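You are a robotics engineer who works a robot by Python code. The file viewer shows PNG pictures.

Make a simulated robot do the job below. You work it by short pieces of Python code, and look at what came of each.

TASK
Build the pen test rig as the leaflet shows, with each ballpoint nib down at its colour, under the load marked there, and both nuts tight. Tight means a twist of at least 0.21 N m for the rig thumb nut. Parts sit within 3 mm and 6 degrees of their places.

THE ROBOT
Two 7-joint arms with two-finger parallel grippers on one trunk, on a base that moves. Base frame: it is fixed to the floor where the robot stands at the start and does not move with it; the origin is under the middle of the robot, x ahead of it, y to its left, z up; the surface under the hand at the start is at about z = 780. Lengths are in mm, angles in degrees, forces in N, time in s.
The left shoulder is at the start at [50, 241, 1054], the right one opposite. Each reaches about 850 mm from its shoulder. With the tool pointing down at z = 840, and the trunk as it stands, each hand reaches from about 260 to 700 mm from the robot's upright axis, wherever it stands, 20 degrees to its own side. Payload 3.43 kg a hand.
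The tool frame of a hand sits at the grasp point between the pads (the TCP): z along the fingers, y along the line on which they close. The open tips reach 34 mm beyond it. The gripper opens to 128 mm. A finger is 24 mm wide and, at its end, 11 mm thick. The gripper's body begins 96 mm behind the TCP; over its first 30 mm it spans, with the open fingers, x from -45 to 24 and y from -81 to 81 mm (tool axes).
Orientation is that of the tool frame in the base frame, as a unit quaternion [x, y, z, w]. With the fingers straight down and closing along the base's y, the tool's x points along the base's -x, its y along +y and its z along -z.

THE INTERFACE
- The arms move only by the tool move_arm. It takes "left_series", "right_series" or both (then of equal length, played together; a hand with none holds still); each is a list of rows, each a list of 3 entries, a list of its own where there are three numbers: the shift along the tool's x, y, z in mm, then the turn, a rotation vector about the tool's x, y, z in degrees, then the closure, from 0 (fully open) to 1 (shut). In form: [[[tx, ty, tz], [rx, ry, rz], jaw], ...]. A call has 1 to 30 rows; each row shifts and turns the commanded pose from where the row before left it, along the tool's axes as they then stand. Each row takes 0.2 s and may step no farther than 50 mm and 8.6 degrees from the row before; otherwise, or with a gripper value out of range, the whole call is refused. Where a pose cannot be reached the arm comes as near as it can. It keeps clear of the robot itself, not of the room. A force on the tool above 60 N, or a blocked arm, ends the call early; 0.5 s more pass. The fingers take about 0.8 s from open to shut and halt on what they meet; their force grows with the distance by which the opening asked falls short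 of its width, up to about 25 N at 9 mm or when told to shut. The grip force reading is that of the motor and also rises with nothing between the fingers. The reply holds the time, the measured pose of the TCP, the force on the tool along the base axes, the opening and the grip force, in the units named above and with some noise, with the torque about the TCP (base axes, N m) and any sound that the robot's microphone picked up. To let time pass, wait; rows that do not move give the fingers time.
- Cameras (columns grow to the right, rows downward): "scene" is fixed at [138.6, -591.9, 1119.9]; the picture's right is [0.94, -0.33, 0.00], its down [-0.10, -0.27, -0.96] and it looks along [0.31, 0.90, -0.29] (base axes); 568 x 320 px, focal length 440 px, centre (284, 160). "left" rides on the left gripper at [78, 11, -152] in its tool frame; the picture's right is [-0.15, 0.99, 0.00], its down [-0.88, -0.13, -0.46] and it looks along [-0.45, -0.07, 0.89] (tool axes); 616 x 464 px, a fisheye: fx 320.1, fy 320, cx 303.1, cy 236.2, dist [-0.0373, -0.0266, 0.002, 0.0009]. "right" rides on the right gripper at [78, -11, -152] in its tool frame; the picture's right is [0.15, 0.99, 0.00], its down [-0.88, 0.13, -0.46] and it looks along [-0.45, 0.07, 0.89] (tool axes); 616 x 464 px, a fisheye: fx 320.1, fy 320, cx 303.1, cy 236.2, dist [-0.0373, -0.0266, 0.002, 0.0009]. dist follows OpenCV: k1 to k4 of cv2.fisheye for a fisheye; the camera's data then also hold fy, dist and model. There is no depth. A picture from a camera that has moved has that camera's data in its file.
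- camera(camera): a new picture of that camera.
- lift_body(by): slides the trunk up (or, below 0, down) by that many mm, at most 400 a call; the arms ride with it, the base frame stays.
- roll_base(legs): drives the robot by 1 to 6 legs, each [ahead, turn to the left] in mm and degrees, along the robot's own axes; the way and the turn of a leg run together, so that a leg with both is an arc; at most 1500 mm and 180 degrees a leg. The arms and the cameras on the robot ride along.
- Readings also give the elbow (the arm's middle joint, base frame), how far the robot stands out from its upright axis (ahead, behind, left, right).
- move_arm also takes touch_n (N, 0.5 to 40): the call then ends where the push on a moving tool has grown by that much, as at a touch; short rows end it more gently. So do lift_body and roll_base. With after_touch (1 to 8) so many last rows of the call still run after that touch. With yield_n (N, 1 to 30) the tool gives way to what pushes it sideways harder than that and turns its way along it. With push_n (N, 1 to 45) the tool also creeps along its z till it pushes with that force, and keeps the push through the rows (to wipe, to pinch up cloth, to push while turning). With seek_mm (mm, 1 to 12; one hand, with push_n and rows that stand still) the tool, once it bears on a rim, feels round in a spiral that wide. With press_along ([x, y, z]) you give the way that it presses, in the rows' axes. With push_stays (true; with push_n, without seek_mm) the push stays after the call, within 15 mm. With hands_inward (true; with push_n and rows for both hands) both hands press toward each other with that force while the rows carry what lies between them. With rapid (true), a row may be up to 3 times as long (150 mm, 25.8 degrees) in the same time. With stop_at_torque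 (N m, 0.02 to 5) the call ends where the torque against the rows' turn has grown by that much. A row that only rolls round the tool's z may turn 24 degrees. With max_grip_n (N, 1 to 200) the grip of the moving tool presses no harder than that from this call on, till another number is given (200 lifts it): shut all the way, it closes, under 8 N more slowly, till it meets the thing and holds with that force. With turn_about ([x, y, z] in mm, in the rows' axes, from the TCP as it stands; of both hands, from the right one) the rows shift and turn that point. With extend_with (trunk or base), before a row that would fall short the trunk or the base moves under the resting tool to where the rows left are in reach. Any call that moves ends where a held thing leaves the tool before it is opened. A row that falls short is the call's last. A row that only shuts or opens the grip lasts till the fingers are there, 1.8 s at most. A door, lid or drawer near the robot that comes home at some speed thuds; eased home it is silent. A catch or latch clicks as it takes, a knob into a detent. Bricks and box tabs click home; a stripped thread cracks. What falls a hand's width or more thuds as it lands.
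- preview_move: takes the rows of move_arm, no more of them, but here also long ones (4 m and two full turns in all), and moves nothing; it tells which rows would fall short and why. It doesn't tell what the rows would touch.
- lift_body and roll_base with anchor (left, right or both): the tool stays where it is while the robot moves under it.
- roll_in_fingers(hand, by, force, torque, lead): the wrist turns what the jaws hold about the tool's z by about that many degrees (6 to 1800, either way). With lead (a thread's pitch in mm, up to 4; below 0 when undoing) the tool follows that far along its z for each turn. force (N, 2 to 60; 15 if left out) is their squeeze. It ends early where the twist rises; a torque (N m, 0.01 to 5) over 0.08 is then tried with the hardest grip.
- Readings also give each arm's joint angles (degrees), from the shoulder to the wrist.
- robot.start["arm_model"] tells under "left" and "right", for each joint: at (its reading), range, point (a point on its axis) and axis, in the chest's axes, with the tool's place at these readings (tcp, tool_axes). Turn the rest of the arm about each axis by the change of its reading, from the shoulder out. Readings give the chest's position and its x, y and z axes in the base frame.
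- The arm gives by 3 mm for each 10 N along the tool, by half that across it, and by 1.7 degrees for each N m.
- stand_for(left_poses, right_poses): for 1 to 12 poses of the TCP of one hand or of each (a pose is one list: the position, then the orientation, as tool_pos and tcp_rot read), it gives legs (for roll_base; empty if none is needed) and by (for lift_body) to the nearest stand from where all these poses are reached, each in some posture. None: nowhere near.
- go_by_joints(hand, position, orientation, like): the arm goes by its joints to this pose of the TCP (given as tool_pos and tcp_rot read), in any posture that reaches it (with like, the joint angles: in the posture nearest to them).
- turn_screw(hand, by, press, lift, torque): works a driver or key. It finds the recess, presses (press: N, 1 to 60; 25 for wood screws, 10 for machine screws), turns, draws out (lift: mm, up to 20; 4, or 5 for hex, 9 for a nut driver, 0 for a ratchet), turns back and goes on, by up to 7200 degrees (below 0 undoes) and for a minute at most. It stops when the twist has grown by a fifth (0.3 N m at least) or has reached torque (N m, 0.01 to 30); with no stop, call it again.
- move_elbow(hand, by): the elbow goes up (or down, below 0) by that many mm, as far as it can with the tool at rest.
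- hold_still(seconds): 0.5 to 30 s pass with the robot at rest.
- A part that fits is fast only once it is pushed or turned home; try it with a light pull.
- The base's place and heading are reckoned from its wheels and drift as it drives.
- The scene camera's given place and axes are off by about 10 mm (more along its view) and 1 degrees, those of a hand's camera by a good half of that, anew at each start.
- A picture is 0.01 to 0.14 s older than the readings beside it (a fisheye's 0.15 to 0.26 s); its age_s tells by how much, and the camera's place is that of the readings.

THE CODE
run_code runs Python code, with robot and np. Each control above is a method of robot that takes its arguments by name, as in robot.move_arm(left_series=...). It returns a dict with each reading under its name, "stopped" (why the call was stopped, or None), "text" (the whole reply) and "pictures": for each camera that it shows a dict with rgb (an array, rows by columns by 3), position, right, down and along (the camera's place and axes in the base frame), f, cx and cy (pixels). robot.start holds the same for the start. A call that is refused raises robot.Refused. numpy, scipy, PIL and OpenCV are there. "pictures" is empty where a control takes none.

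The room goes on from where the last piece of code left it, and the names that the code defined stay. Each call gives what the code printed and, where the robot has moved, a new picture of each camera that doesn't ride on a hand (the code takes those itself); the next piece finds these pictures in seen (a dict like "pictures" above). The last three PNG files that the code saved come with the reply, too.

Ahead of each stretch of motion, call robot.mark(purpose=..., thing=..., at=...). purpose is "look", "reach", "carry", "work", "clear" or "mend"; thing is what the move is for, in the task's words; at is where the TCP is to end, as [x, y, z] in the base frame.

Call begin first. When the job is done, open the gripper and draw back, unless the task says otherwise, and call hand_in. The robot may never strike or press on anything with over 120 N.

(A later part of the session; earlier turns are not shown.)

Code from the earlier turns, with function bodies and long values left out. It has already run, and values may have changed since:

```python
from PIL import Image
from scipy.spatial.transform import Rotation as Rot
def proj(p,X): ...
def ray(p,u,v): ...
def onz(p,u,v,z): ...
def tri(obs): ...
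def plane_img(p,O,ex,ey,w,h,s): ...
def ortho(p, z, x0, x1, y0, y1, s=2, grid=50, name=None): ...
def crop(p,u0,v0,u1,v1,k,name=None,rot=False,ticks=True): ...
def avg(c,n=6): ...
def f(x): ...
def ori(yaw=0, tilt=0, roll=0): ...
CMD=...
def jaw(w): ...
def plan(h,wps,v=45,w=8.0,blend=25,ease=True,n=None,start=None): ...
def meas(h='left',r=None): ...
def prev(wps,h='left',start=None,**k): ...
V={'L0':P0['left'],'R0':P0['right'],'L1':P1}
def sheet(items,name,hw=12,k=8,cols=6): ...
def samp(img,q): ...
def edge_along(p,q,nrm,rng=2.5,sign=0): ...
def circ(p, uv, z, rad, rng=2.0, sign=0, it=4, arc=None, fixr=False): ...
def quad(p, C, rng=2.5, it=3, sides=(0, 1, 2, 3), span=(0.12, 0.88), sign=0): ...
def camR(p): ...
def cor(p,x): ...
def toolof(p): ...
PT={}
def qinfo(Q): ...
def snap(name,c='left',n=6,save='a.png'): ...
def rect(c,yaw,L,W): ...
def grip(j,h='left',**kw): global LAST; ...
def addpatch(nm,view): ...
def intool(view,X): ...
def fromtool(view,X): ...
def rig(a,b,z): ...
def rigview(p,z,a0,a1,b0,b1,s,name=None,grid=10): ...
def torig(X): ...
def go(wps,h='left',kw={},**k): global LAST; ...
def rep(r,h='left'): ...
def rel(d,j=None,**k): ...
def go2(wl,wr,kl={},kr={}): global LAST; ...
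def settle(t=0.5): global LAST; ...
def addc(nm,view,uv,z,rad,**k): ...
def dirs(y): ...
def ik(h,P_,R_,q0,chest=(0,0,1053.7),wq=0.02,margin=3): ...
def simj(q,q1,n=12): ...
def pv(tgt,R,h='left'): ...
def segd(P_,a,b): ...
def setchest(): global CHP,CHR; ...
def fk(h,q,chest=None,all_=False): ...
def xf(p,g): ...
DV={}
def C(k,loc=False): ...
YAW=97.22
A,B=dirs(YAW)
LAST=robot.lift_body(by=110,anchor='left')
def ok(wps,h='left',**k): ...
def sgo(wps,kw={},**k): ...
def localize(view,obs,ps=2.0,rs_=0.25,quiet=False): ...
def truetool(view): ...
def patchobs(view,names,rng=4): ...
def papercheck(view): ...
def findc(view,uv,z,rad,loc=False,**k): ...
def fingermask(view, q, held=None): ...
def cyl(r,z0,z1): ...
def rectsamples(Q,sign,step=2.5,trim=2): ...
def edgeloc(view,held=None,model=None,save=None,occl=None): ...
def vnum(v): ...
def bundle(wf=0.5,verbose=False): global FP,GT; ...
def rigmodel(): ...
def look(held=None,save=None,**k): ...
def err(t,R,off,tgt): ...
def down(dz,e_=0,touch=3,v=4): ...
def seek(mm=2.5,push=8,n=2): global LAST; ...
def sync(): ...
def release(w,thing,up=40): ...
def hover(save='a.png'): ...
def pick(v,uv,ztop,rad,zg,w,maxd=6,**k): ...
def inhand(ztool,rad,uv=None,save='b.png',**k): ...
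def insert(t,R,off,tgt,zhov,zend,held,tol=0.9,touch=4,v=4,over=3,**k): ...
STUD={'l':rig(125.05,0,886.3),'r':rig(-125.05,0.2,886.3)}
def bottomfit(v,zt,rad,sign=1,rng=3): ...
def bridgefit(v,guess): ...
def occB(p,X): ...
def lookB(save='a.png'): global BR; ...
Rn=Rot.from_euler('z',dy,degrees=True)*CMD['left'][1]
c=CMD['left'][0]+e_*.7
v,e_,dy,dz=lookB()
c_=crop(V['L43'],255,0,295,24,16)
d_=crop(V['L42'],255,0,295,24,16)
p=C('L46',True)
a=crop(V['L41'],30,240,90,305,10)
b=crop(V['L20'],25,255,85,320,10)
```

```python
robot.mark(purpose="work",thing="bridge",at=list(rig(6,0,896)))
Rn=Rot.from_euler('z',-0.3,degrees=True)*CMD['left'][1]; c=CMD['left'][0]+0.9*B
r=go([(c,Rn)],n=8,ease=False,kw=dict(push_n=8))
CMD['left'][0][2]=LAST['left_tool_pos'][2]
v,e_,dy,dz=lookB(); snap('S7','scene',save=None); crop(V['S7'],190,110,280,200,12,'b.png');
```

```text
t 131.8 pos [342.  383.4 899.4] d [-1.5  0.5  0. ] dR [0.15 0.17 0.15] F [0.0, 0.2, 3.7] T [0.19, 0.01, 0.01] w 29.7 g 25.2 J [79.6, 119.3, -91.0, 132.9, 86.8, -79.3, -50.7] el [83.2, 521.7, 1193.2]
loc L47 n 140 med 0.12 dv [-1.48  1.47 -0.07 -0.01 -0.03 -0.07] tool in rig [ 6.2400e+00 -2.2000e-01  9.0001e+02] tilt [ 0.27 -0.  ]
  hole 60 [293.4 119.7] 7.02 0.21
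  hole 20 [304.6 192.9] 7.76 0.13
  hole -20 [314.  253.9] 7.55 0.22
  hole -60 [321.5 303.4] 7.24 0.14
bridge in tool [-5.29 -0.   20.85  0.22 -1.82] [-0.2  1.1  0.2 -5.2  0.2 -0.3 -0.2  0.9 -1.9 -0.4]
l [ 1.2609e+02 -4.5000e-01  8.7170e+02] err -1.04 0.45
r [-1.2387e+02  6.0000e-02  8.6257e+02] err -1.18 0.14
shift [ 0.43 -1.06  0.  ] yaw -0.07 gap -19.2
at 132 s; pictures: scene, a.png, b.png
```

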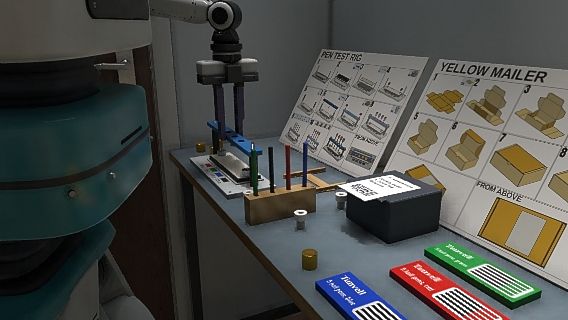

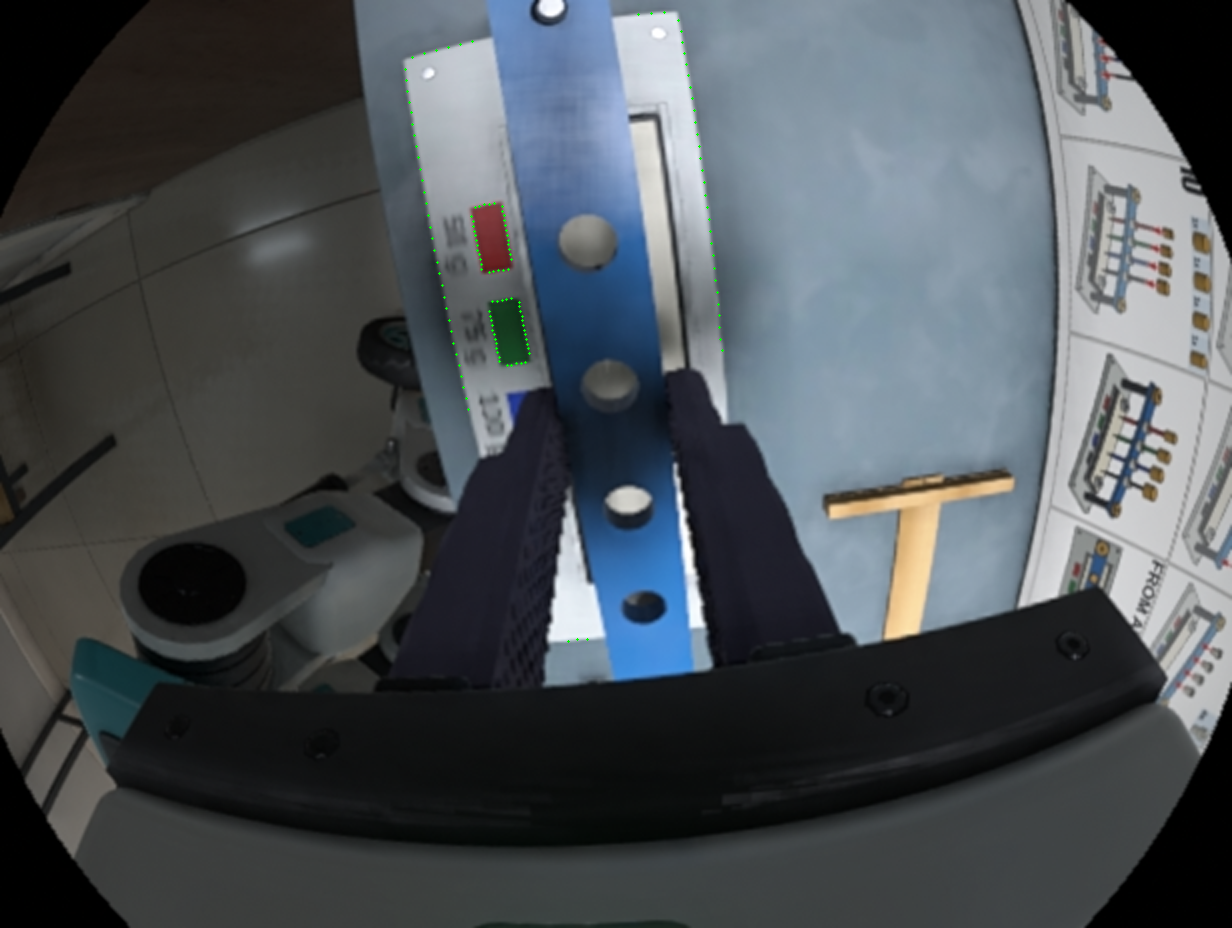

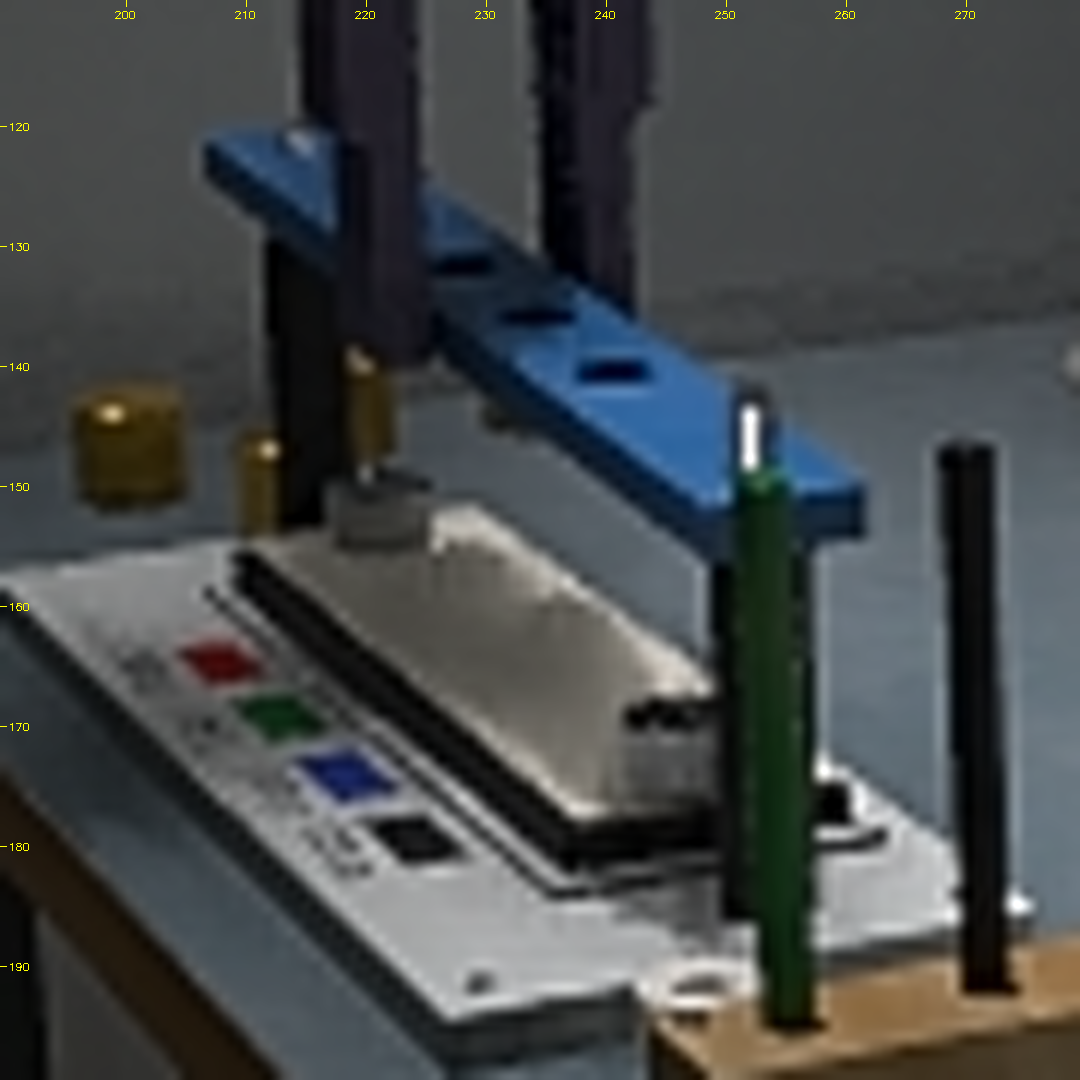

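```python
Rn=Rot.from_euler('z',-0.35,degrees=True)*CMD['left'][1]; c=CMD['left'][0]+1.6*B
r=go([(c,Rn)],n=9,ease=False,kw=dict(push_n=5))
CMD['left'][0][2]=LAST['left_tool_pos'][2]
v,e_,dy,dz=lookB(None); snap('S7','scene',save=None); crop(V['S7'],190,110,280,200,12,'b.png'); crop(V[v],255,0,295,24,16,'a.png');
```

```text
t 134.5 pos [343.1 384.  895.4] d [-2.   0.9 -4. ] dR [-0.5   0.29  0.25] F [-3.1, -0.8, 0.1] T [-0.25, 0.02, -0.08] w 29.7 g 24.5 J [79.4, 119.0, -91.8, 132.1, 87.0, -78.3, -51.6] el [84.4, 519.4, 1192.7]
loc L48 n 139 med 0.13 dv [-3.39  1.89 -0.76  0.01 -0.03 -0.05] tool in rig [  6.59   1.01 895.38] tilt [-0.38 -0.23]
  hole 60 [293.4 121. ] 7.55 0.16
  hole 20 [304.3 192.6] 7.78 0.11
  hole -20 [313.9 254.3] 7.69 0.15
  hole -60 [321.5 304.8] 7.4 0.3
bridge in tool [-5.88 -0.13 21.05  0.16 -1.31] [-0.6 -0.4  0.9  0.3  0.3  1.4 -0.6 -1.3  1.7  0.2]
l [125.51   0.91 864.38] err -0.46 -0.91
r [-1.2452e+02  6.1000e-01  8.6035e+02] err -0.53 -0.41
shift [-0.59 -0.58  0.  ] yaw 0.11 gap -23.9
at 135 s; pictures: scene, b.png, a.png
```

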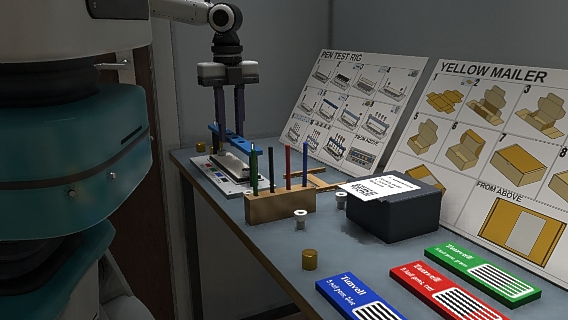

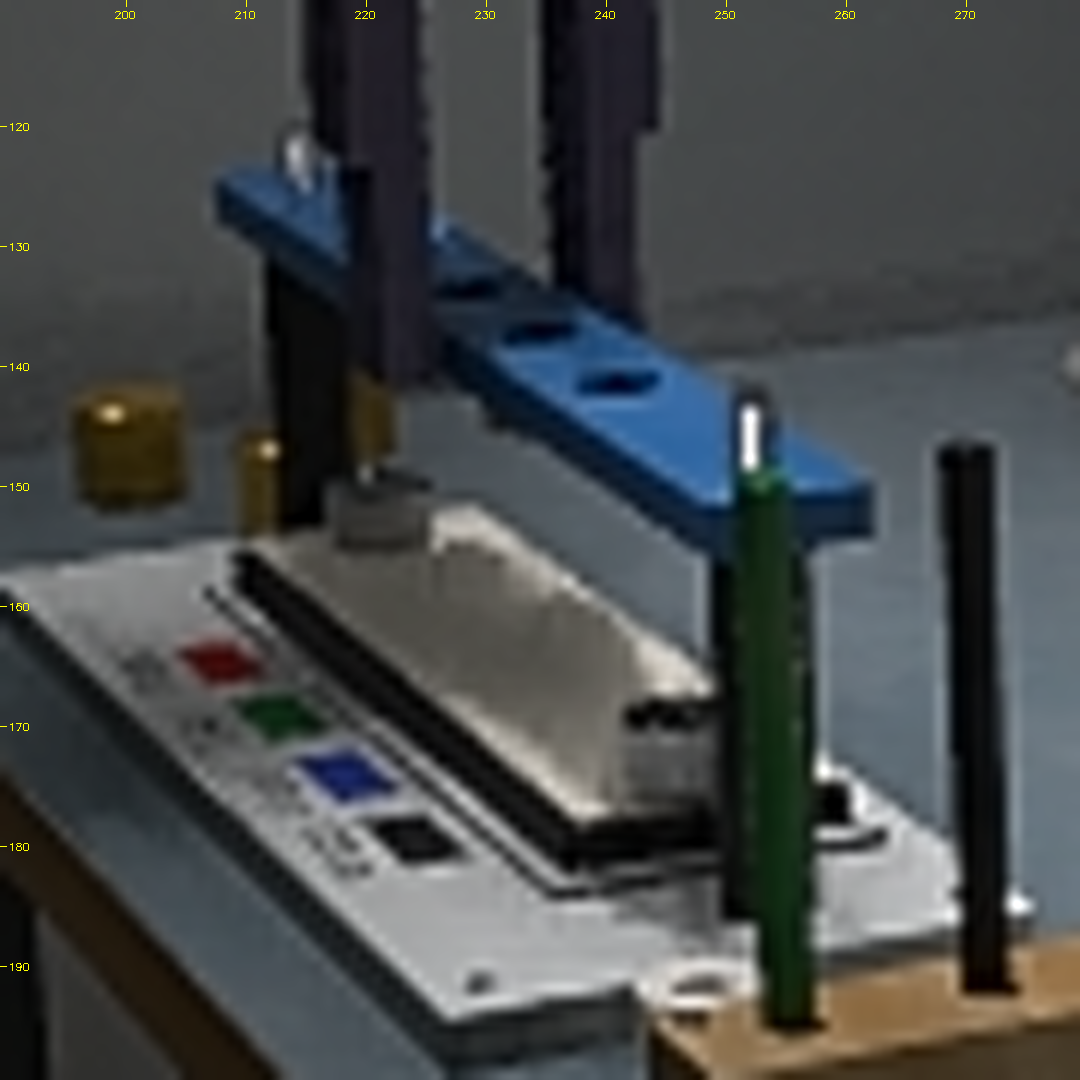

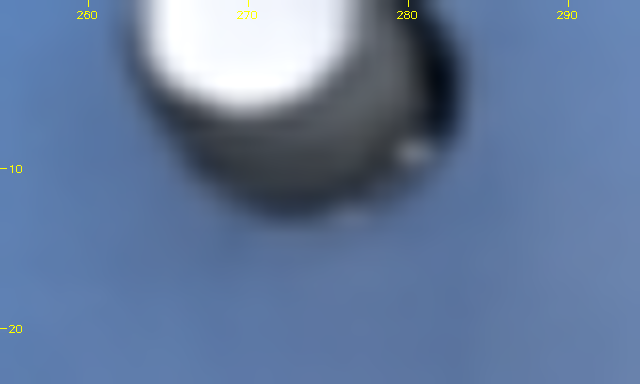

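```python
crop(V['L33'],170,0,480,80,4,'a.png')
crop(V['S0'],140,0,345,175,6,'b.png')
a=crop(V['L0'],390,10,616,250,3); b=crop(V['L11'],470,200,616,380,4)
Image.fromarray(np.hstack([a,b])).save('c.png')
for v,pts in [('L33',[(205,32),(260,17),(340,8),(420,10)]),('L2',[(205,318.5),(300,308),(424,288.5)])]:
    print(v,[torig(onz(C(v,True),*q,780.7)).tolist() for q in pts])
print(torig(PT['nut1']),torig(PT['w125']),torig(PT['w100']),torig(PT['w50']))
```

```text
L33 [[277.08, -87.88, 780.7], [279.38, -29.04, 780.7], [278.2, 51.65, 780.7], [276.46, 137.85, 780.7]]
L2 [[279.12, 272.65, 780.7], [278.4, 148.26, 780.7], [279.86, -3.69, 780.7]]
[244.16  95.11 790.22] [242.69  41.62 804.13] [228.79 -12.38 804.21] [179.84   7.61 804.26]
at 135 s; pictures: a.png, b.png, c.png
```

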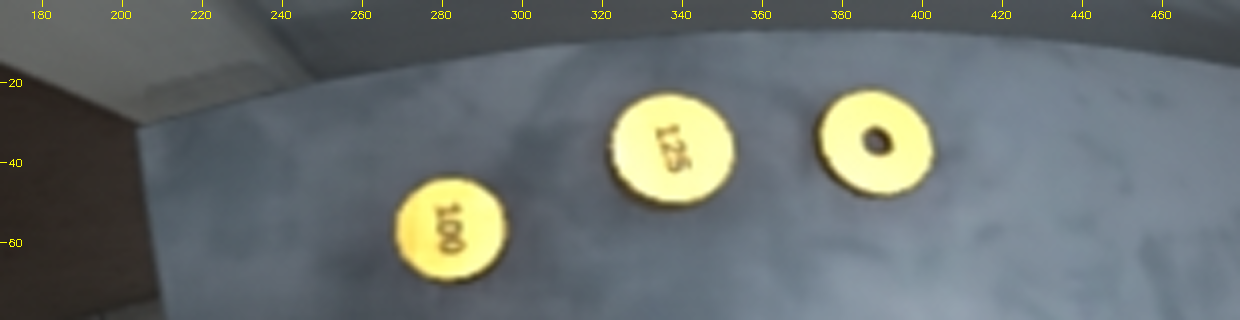

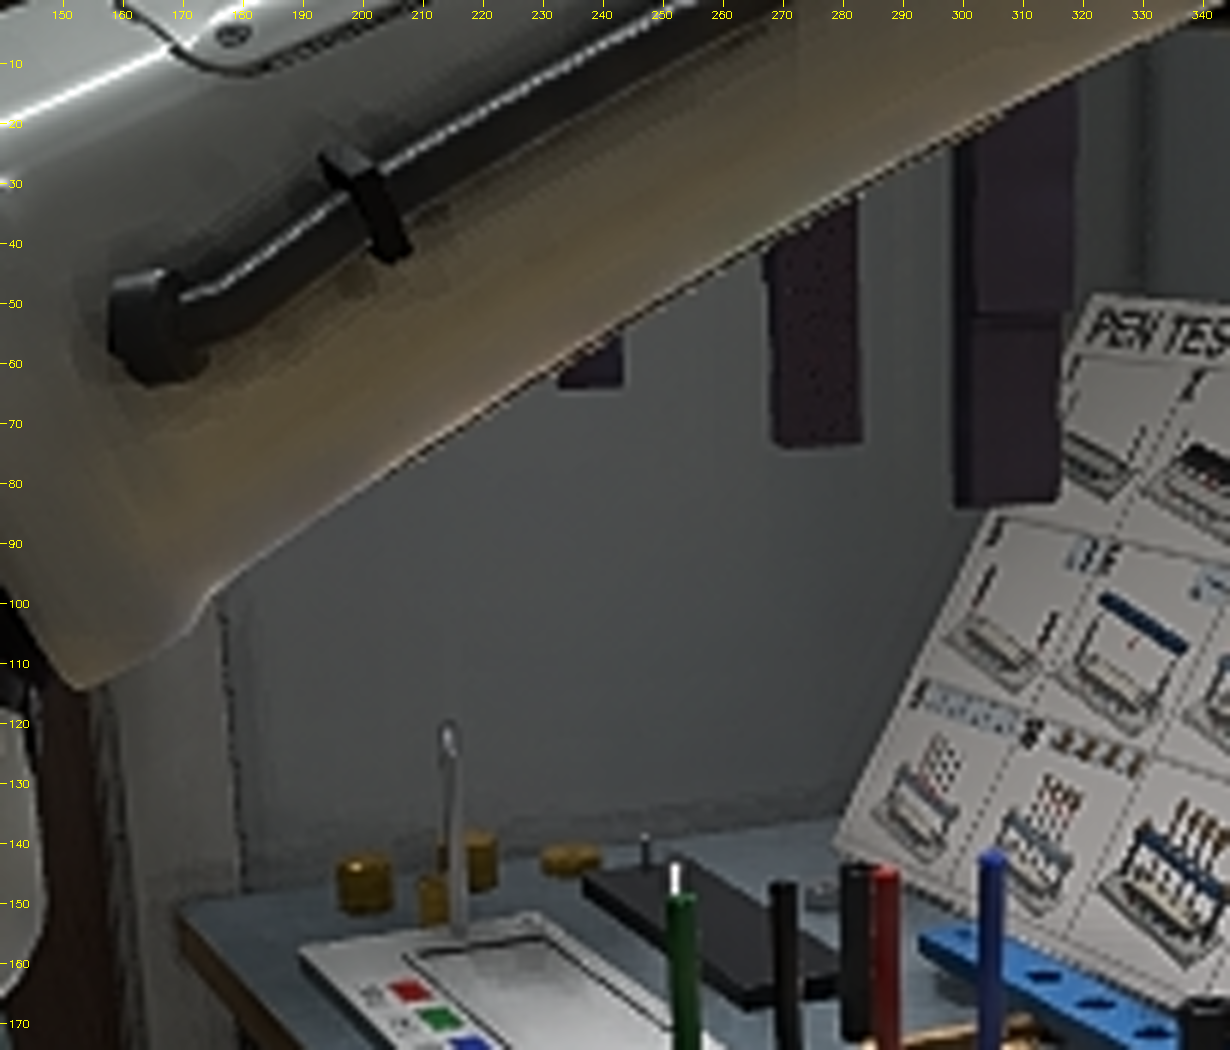

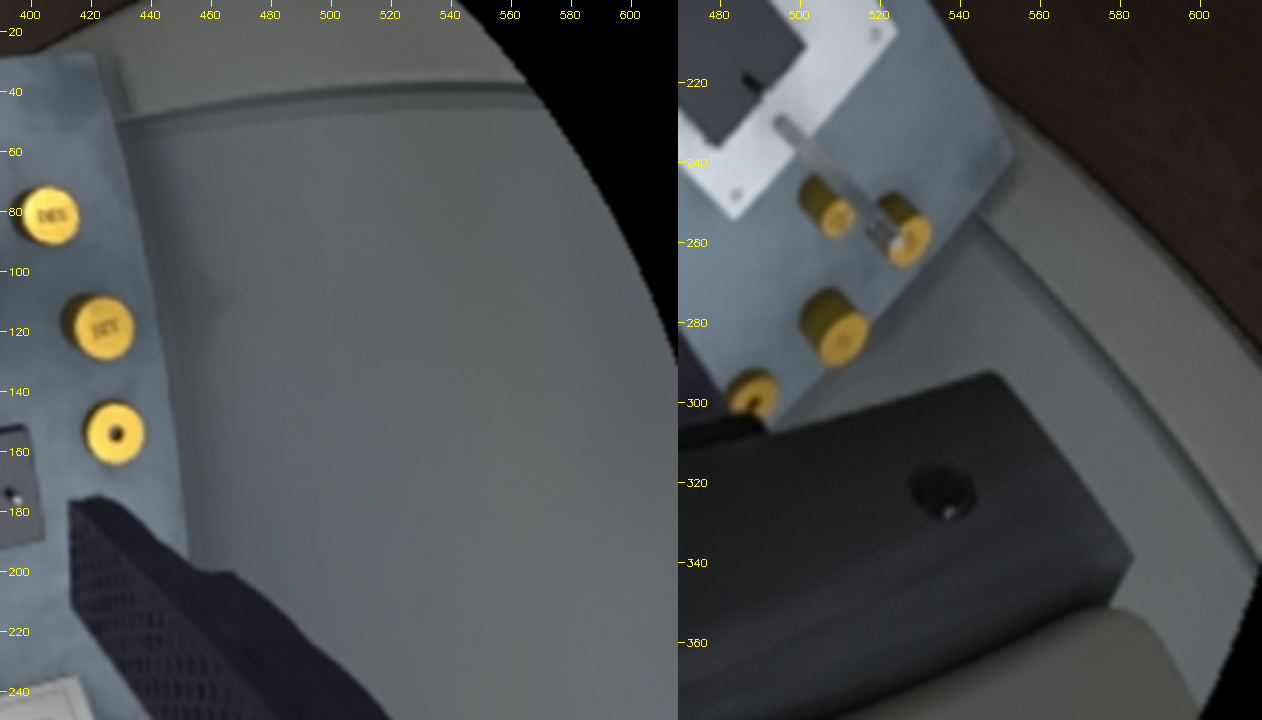

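```python
def tri2(obs):
    M=np.zeros((2,2));b=np.zeros(2);L=[]
    for v,q in obs:
        p=C(v,True); d=ray(p,*q)[:2]; d/=np.linalg.norm(d); n=np.array([-d[1],d[0]]); w=1/np.linalg.norm(p['position'][:2]-[250,670])
        M+=w*w*np.outer(n,n); b+=w*w*n*(n@p['position'][:2]); L.append((n,p['position'][:2]))
    X=np.linalg.solve(M,b); return torig(np.r_[X,0]),[round(n@(X-o),1) for n,o in L]
print('frame front edge',tri2([('L0',(480,40.3)),('L0',(520,36.3)),('L0',(560,36.5)),('S0',(176.6,102)),('S0',(179.6,145)),('L11',(580,290.5)),('L11',(600,317.5))]))
print('frame/wall',tri2([('L0',(480,43.5)),('L0',(520,39.8)),('L0',(560,40.3)),('S0',(177.3,102)),('S0',(180.2,145)),('L11',(579,291.7)),('L11',(598.7,318.5))]))
a=crop(V['L0'],440,25,570,60,10); b=crop(V['L11'],540,250,616,340,8)
Image.fromarray(a).save('a.png');Image.fromarray(b).save('b.png')
# size of wrist from the scene picture
snap('S8','scene',save=None); crop(V['S8'],170,0,290,120,8,'c.png')
t,R=meas(); print([proj(C('S8'),t+R.apply([x,y,z])).round(1).tolist() for x,y,z in [(0,0,-236),(0,50,-236),(0,0,-180),(0,50,-180),(0,0,-130)]])
```

```text
frame front edge (array([291.32, -54.59,   0.  ]), [np.float64(-0.1), np.float64(-0.2), np.float64(0.3), np.float64(0.6), np.float64(-1.0), np.float64(-1.0), np.float64(0.6)])
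frame/wall (array([294.52, -51.68,   0.  ]), [np.float64(0.2), np.float64(-0.2), np.float64(0.2), np.float64(0.4), np.float64(-1.5), np.float64(-1.4), np.float64(0.1)])
[[225.8, 17.5], [247.5, 17.6], [227.0, 44.5], [248.3, 44.0], [228.0, 67.8]]
at 135 s; pictures: a.png, b.png, c.png
```

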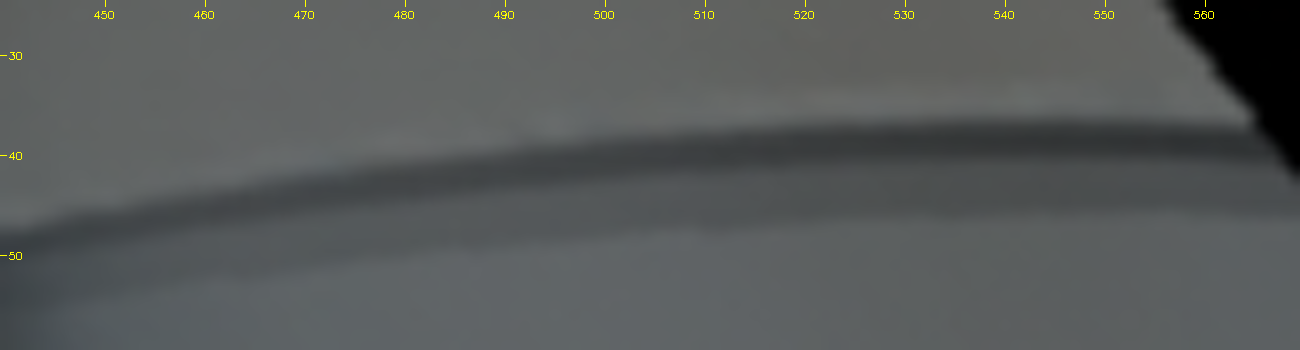

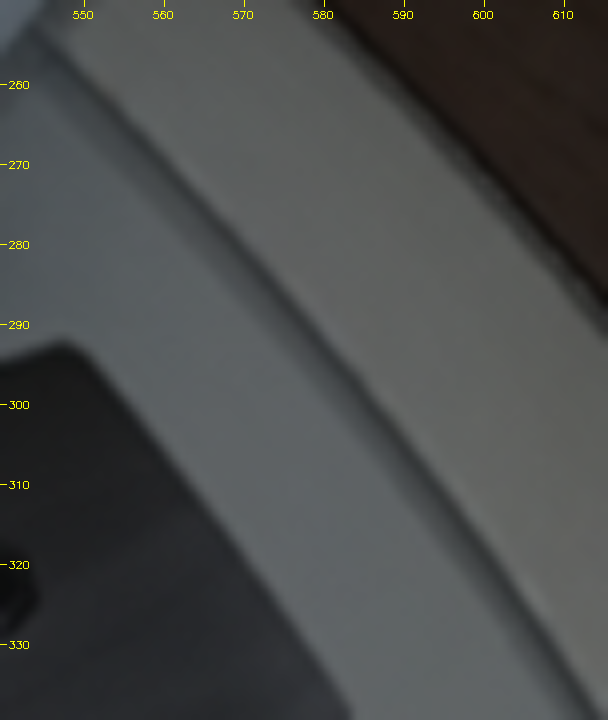

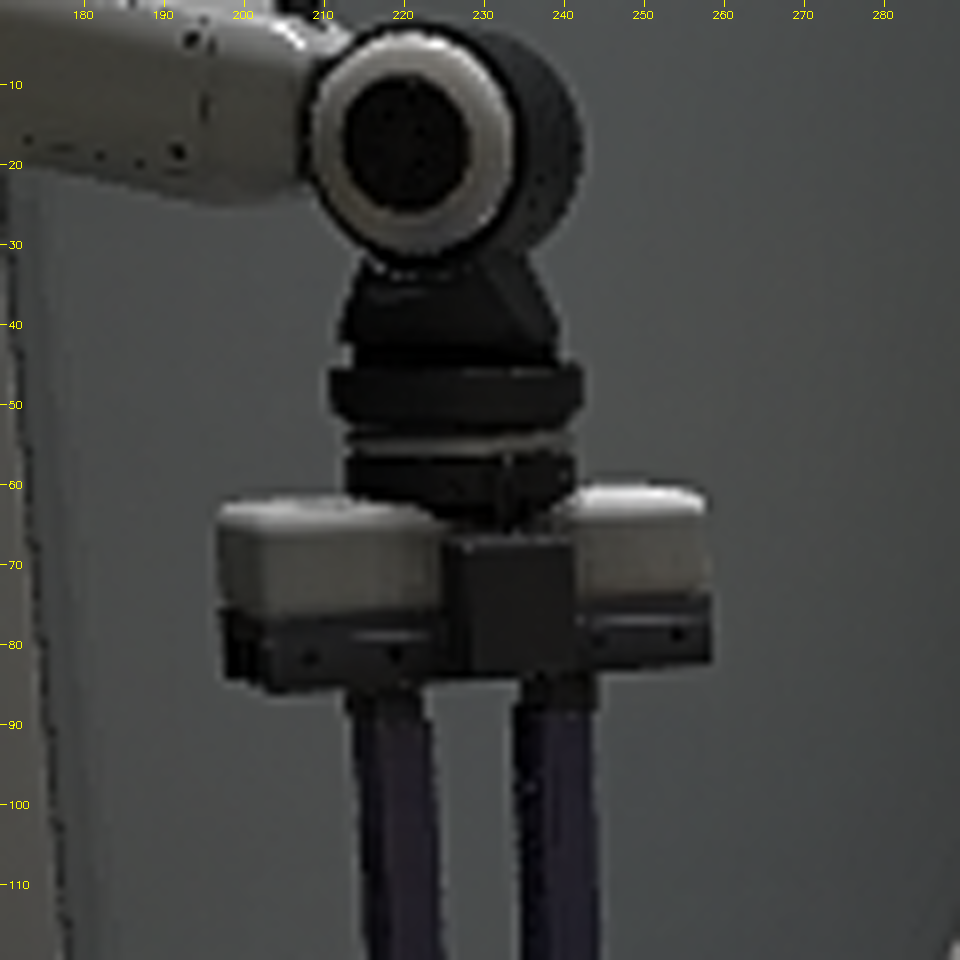

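```python
sync(); release(46,"bridge",60); c=CMD['left'][0].copy(); Rf=ori(YAW)
n1=PT['nut1']; robot.mark(purpose="reach",thing="left thumb nut",at=[n1[0],n1[1],817])
T=n1*[1,1,0]-14*A
wp=[(c+[0,0,58],ori(-75)),(rig(90,35,958),ori(10)),(rig(190,85,935),Rf,jaw(43)),(T+[0,0,880],Rf),(T+[0,0,840],Rf)]
r=sgo(wp,v=40,w=14,blend=25,kw=dict(rapid=True))
v=hover(); print(LAST['stands out'])
```

```text
t 136.2 pos [343.2 384.3 895.1] d [ 0.1  0.3 -0.2] dR [-0.24 -0.1   0.09] F [-0.7, 0.1, 0.2] T [0.0, -0.02, -0.03] w 46.0 g 0.1 J [79.4, 119.1, -91.9, 132.0, 87.1, -78.1, -51.8] el [84.4, 519.4, 1192.7]
t 140.2 pos [410.8 616.9 841.1] d [ 3.1 -0.7  1.1] dR [ 0.43 -0.38 -0.41] F [0.6, 0.6, 0.1] T [0.03, 0.0, 0.0] w 42.8 g 0.0 J [75.8, 107.9, -99.7, 77.1, 99.7, -67.9, 81.8] el [142.3, 521.9, 1183.1]
L49 [409.7 617.7 840.9]
[469.0, 280.0, 762.0, 523.0]
at 141 s; pictures: scene, a.png
```

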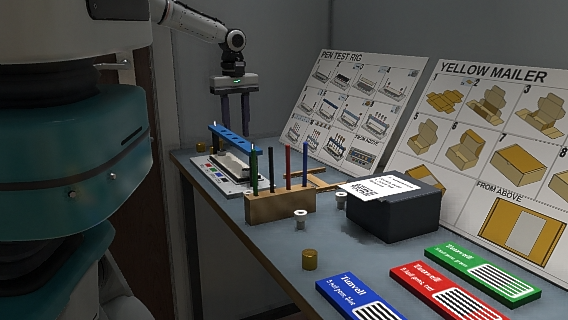

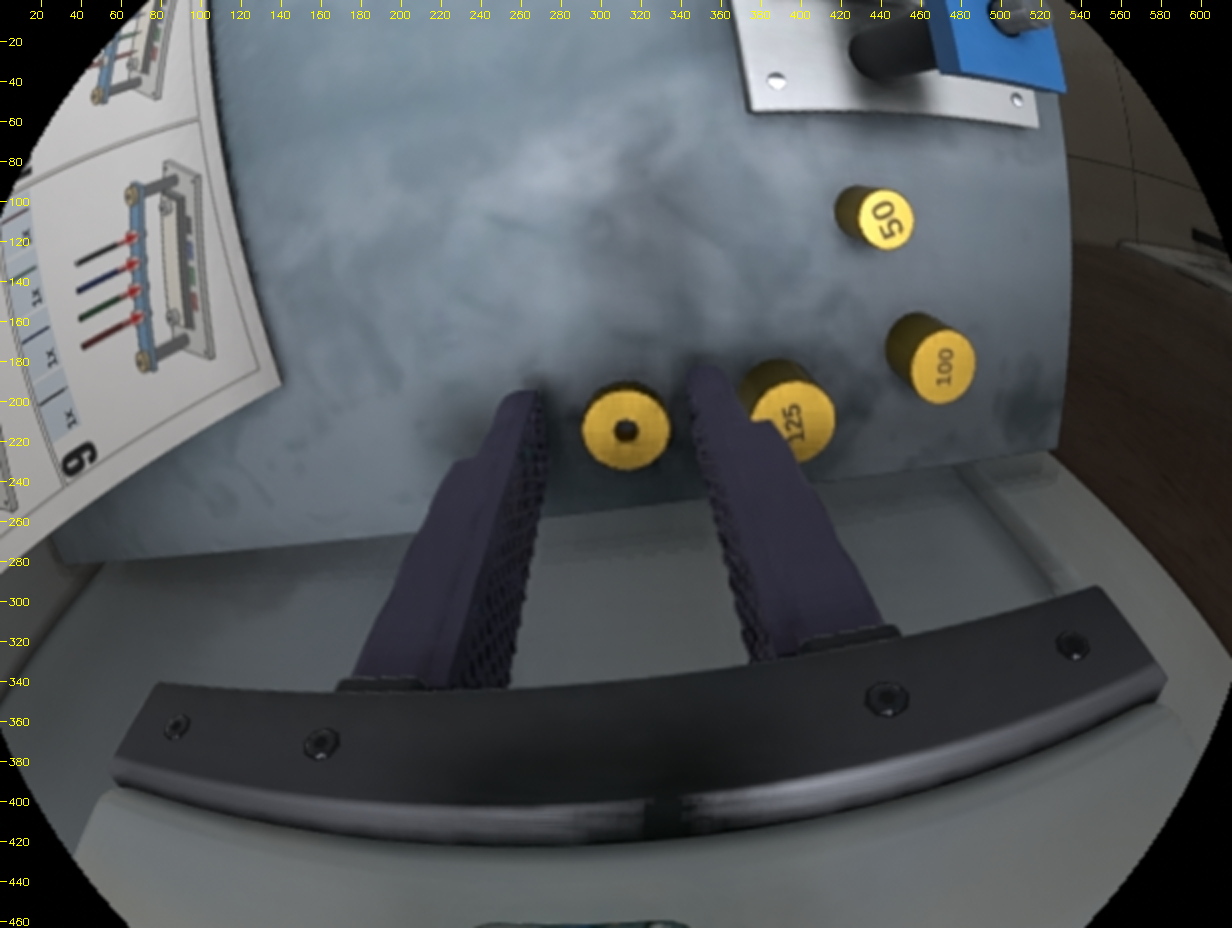

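```python
DV[v]=np.zeros(6)
print('corner',tri2([('L49',(52,281.5)),('L49',(20,322)),('S0',(330,20)),('S0',(329.7,40))]))
print('junction',tri2([('L49',(495,255)),('L49',(520,291)),('L0',(480,43.5)),('L0',(520,39.8))]))
print('front',tri2([('L49',(502,253)),('L49',(528,291)),('L0',(480,40.3)),('L0',(520,36.3))]))
crop(V[v],460,215,560,305,10,'a.png')
X,q_=findc(v,(312.5,214),790.5,15); findc(v,(312.5,214.5),790.5,4,sign=1)
```

```text
corner (array([301.88, 450.34,   0.  ]), [np.float64(0.6), np.float64(-0.6), np.float64(-0.1), np.float64(0.2)])
junction (array([303.96, -52.6 ,   0.  ]), [np.float64(-1.3), np.float64(1.3), np.float64(0.2), np.float64(-0.2)])
front (array([299.35, -55.66,   0.  ]), [np.float64(-1.7), np.float64(1.7), np.float64(0.0), np.float64(-0.1)])
circle [312.6 215.1] r 14.23 e 0.13 [407.4  630.26 790.5 ] tool [-12.57   1.2   50.47]
circle [312.6 215.1] r 4.13 e 0.1 [407.38 630.26 790.5 ] tool [-12.56   1.21  50.47]
at 141 s; pictures: a.png
```

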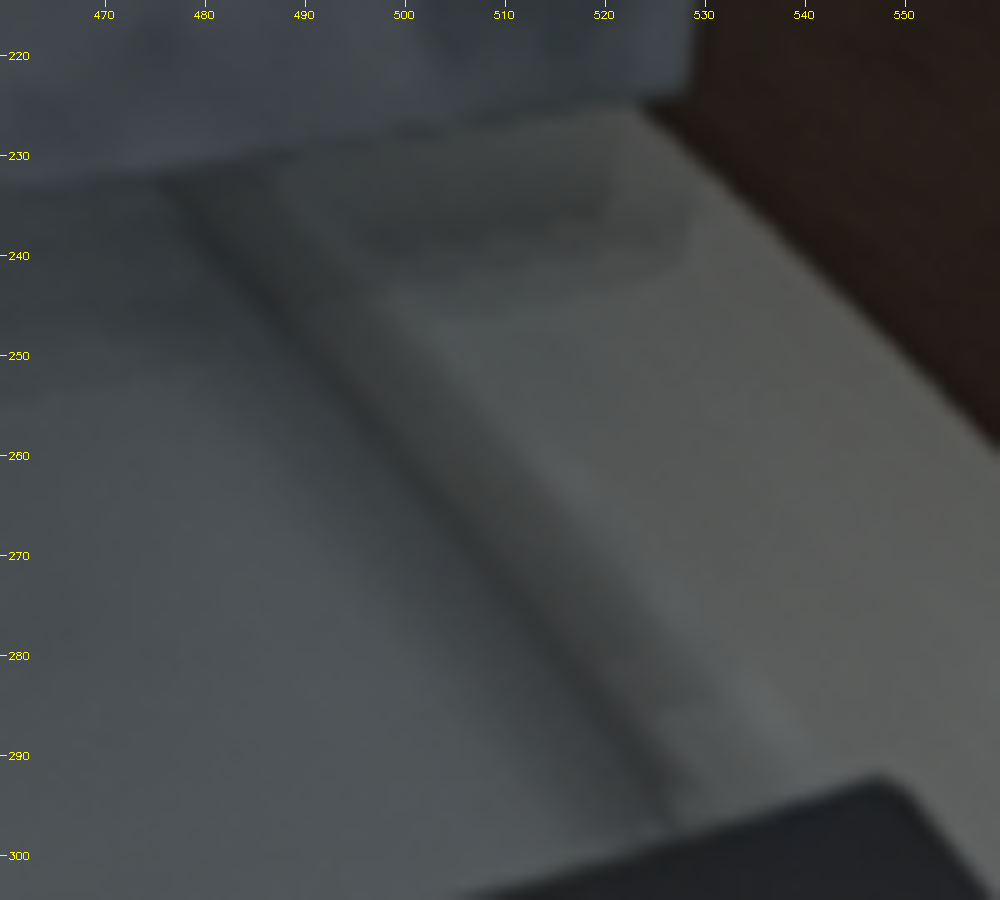

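```python
t,R=toolof(V[v]); d=X-t; d[2]=0; c=CMD['left'][0]+d; c[2]=816.8
r=go([(c+[0,0,6],None,jaw(40)),(c,None)],v=5,blend=5,ease=False,kw=dict(touch_n=6)); assert not r['stopped']
r=grip(1.0); zt=toolof(avg('left',1))[0][2]-790.6
o=inhand(zt,4.1,sign=1,rng=3); assert 25<LAST['left_grip_width']<30
NUT=np.array([o[0],o[1],zt+10])
robot.mark(purpose="carry",thing="left thumb nut",at=list(rig(125,0,922)))
c=CMD['left'][0].copy(); T=STUD['l']*[1,1,0]+[0,0,886.3+NUT[2]+6]
r=sgo([(c-10*A+[0,0,60],None),(T+25*A+20*B+[0,0,22],Rf),(T+[0,0,18],Rf),(T,Rf)],v=36,blend=25)
def occBridge(p,X):
    o=torig(p['position']); Y=torig(X); k=np.ones(len(X),bool)
    for z in (862,875):
        Z=o+(Y-o)*((z-o[2])/(Y[:,2]-o[2]))[:,None]; k&=(np.abs(Z[:,1])>19)|(np.abs(Z[:,0])>143)
    return k
HN=cyl(16,24,37)
v,t,R=look(HN,save='a.png',occl=occBridge); e_,X=err(t,R,NUT,STUD['l'])
```

```text
t 142.3 pos [409.  629.8 817.7] d [ 3.6 -0.4  0.9] dR [ 0.36 -0.63 -0.41] F [0.0, 0.1, 0.3] T [0.01, -0.04, 0.03] w 41.1 g 0.0 J [75.5, 105.7, -104.5, 72.5, 103.1, -63.7, 78.2] el [153.0, 523.3, 1177.9]
t 143.1 pos [409.  629.9 817.6] d [ 3.6 -0.3  0.8] dR [ 0.36 -0.63 -0.41] F [-0.1, 0.0, 0.5] T [0.0, -0.03, -0.02] w 29.1 g 25.0 J [75.5, 105.7, -104.5, 72.5, 103.1, -63.7, 78.2] el [153.0, 523.3, 1177.9]
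L50 in hand [ 1.17 -0.07 25.66] r 4.14 e 0.09 [307.8 210.7] tool [408.5 628.9 816.3]
t 145.5 pos [329.9 501.2 928.2] d [ 3.3 -0.2  0.2] dR [ 0.36 -0.63 -0.41] F [0.0, -0.3, -0.4] T [-0.01, 0.0, 0.03] w 29.1 g 25.0 J [77.6, 129.6, -86.8, 117.3, 93.7, -80.2, 102.4] el [30.6, 508.7, 1211.3]
loc L51 n 157 med 0.12 dv [ 1.2   1.15 -0.71 -0.07  0.07 -0.05] tool in rig [126.     0.97 928.89] tilt [0.28 0.51]
  part at [125.01   1.36 893.22] err a,b 0.04 -1.36
at 146 s; pictures: scene, b.png, a.png
```

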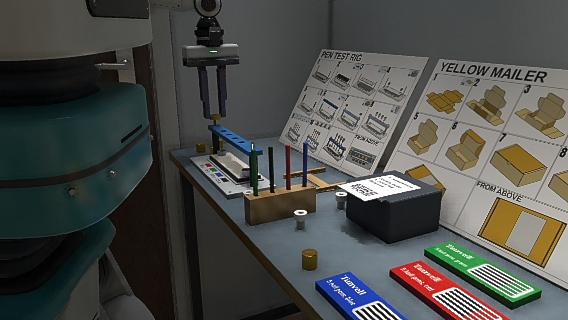

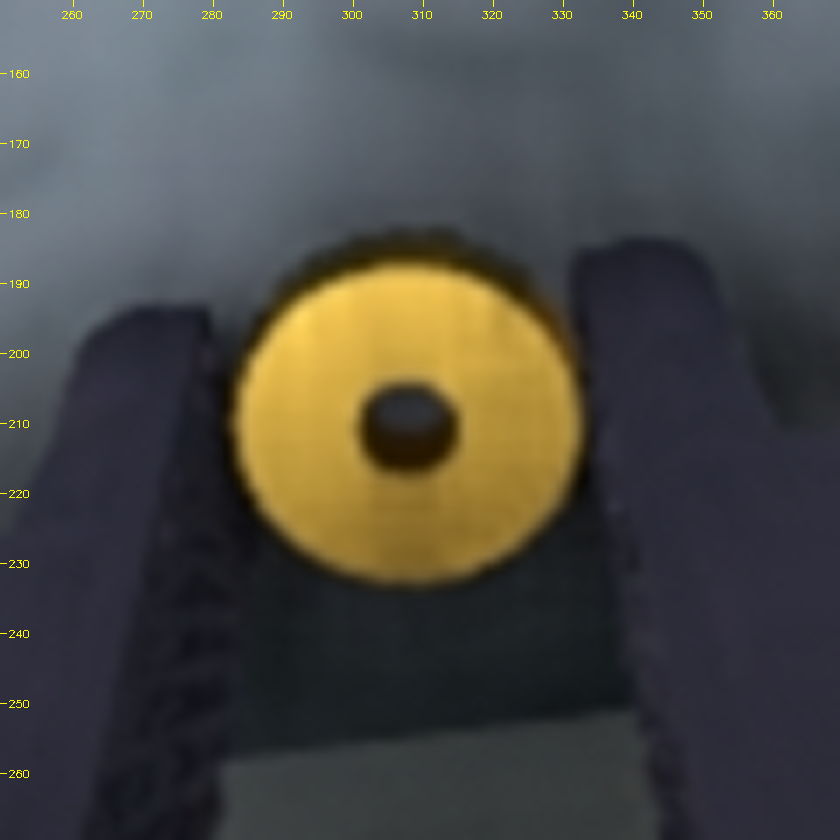

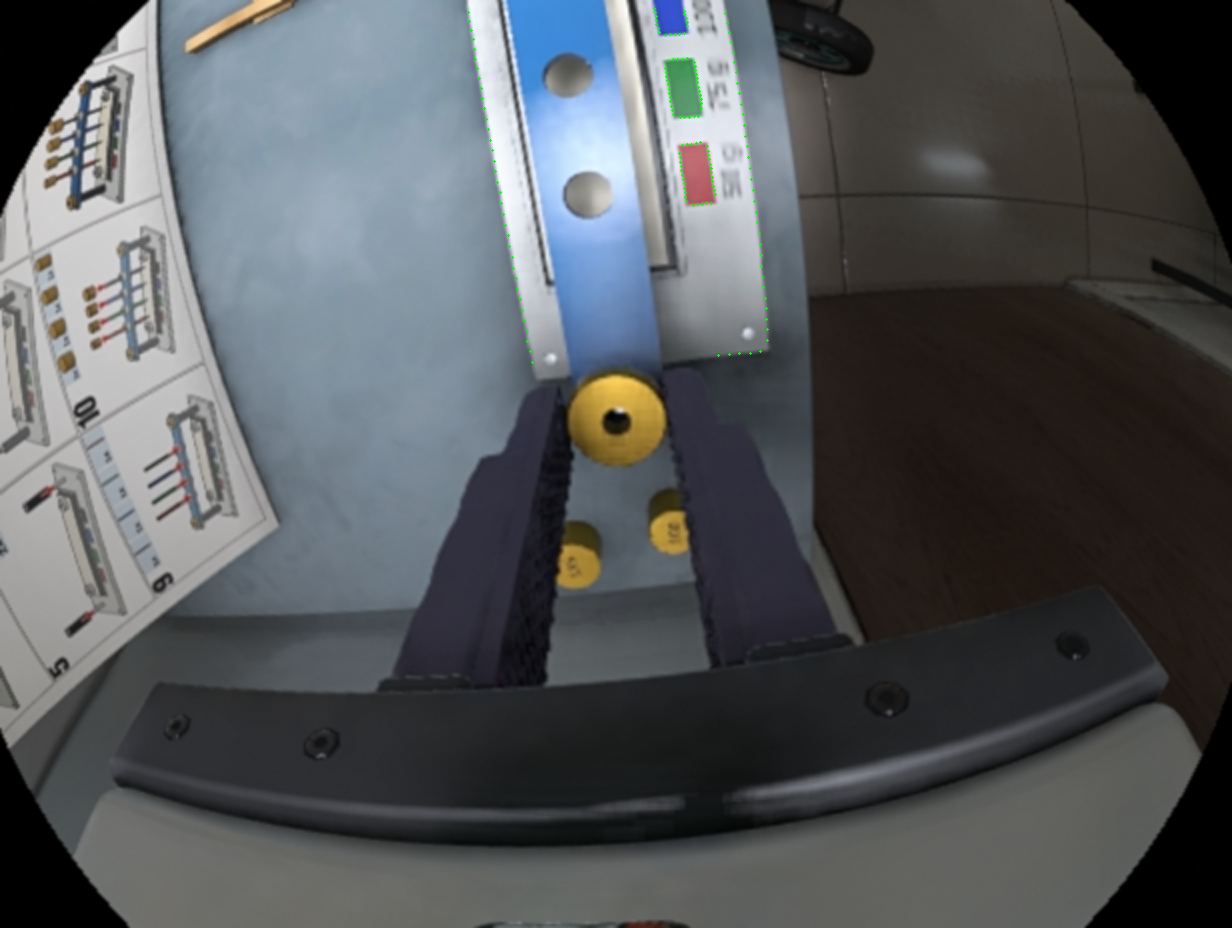

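```python
sync(); c=CMD['left'][0]+e_*.85+0.3*B
r=go([(c-[0,0,4],Rf)],n=3,ease=False)
v,t,R=look(HN,occl=occBridge); e_,X=err(t,R,NUT,STUD['l'])
if np.linalg.norm(e_)<1.5:
    r=down(X[2]-886.3+8,e_*.75,touch=4,v=2)
    v,t,R=look(HN,occl=occBridge); e_,X=err(t,R,NUT,STUD['l']); crop(V[v],250,150,370,270,7,'b.png');
```

```text
t 147.0 pos [329.7 501.1 924.3] d [ 0.7 -0.   0.1] dR [0.23 0.26 0.16] F [0.6, 0.2, -0.2] T [0.01, -0.01, -0.01] w 29.1 g 24.6 J [77.3, 129.1, -87.4, 116.8, 93.9, -80.1, 102.8] el [33.4, 510.9, 1211.8]
loc L52 n 157 med 0.13 dv [ 2.04  1.69 -0.57 -0.12  0.06 -0.03] tool in rig [ 1.2579e+02 -2.5000e-01  9.2476e+02] tilt [ 0.06 -0.21]
  part at [ 1.2466e+02 -3.1000e-01  8.8910e+02] err a,b 0.39 0.31
t 148.9 pos [328.9 500.3 915.1] d [-0.3 -1.1  1.7] dR [0.08 0.09 0.16] F [1.6, -0.7, 2.1] T [0.0, -0.04, 0.0] w 29.1 g 25.2 J [77.1, 128.9, -89.1, 116.7, 93.1, -78.3, 102.8] el [34.6, 510.4, 1210.2]
loc L53 n 150 med 0.15 dv [ 2.69  0.2  -1.5  -0.02  0.07 -0.11] tool in rig [ 1.2590e+02 -3.2000e-01  9.1563e+02] tilt [-0.03 -0.05]
  part at [ 1.2471e+02 -2.8000e-01  8.7997e+02] err a,b 0.34 0.28
at 149 s; pictures: scene, b.png
```

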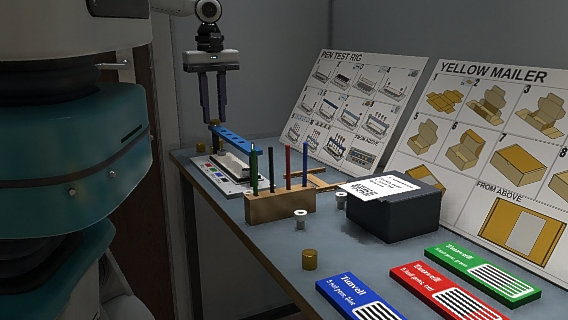

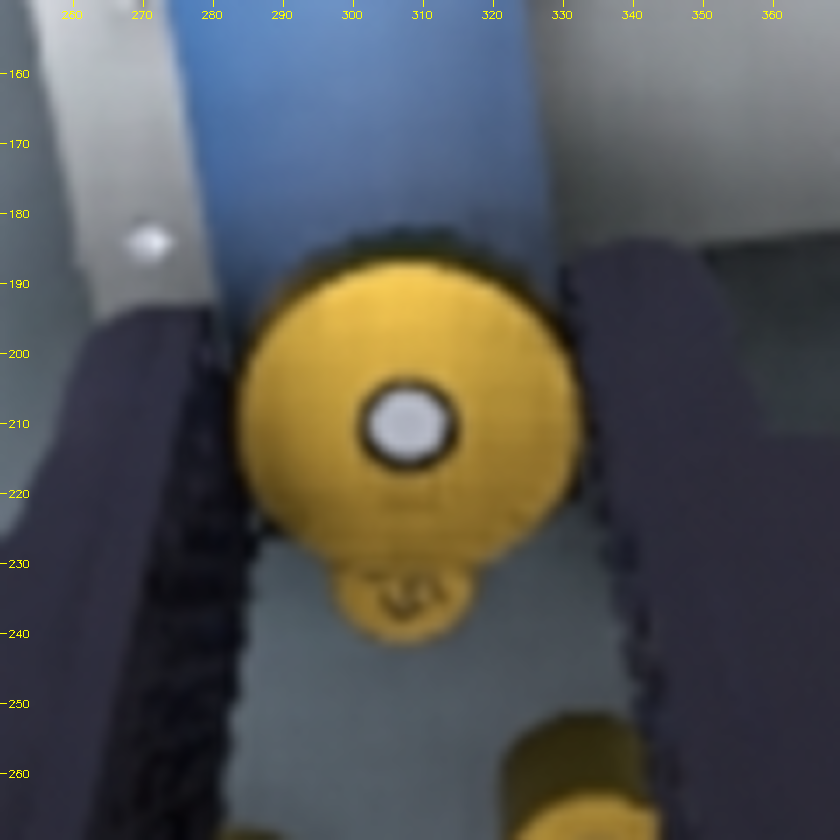

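```python
robot.mark(purpose="work",thing="left thumb nut",at=list(rig(125,0,910)))
rows=[[[0,0,0],[0,0,0],1.0]]*2+[[[0,0,0],[0,0,a],1.0] for a in [10]+[21]*11+[12]]
try: LAST=robot.move_arm(left_series=rows,push_n=5,turn_about=[1.0,0,0],stop_at_torque=0.15)
except robot.Refused as ex:
    print(ex); LAST=robot.move_arm(left_series=rows,push_n=5)
sync(); rep(LAST)
v,t,R=look(HN,save='a.png',occl=occBridge); crop(V[v],250,150,370,270,7,'b.png');
```

```text
t 152.9 pos [328.2 500.3 913.7] d [0. 0. 0.] dR [0. 0. 0.] F [1.4, 1.7, 5.7] T [-0.02, -0.11, 0.02] w 29.1 g 25.2 J [72.4, 128.9, -87.5, 117.0, 94.5, -75.1, -150.1] el [37.0, 509.1, 1226.9]
loc L54 n 107 med 0.12 dv [ 0.17  3.17  0.76 -0.03 -0.16 -0.1 ] tool in rig [ 1.2421e+02 -9.1000e-01  9.1391e+02] tilt [0.35 0.09]
at 153 s; pictures: scene, a.png, b.png
```

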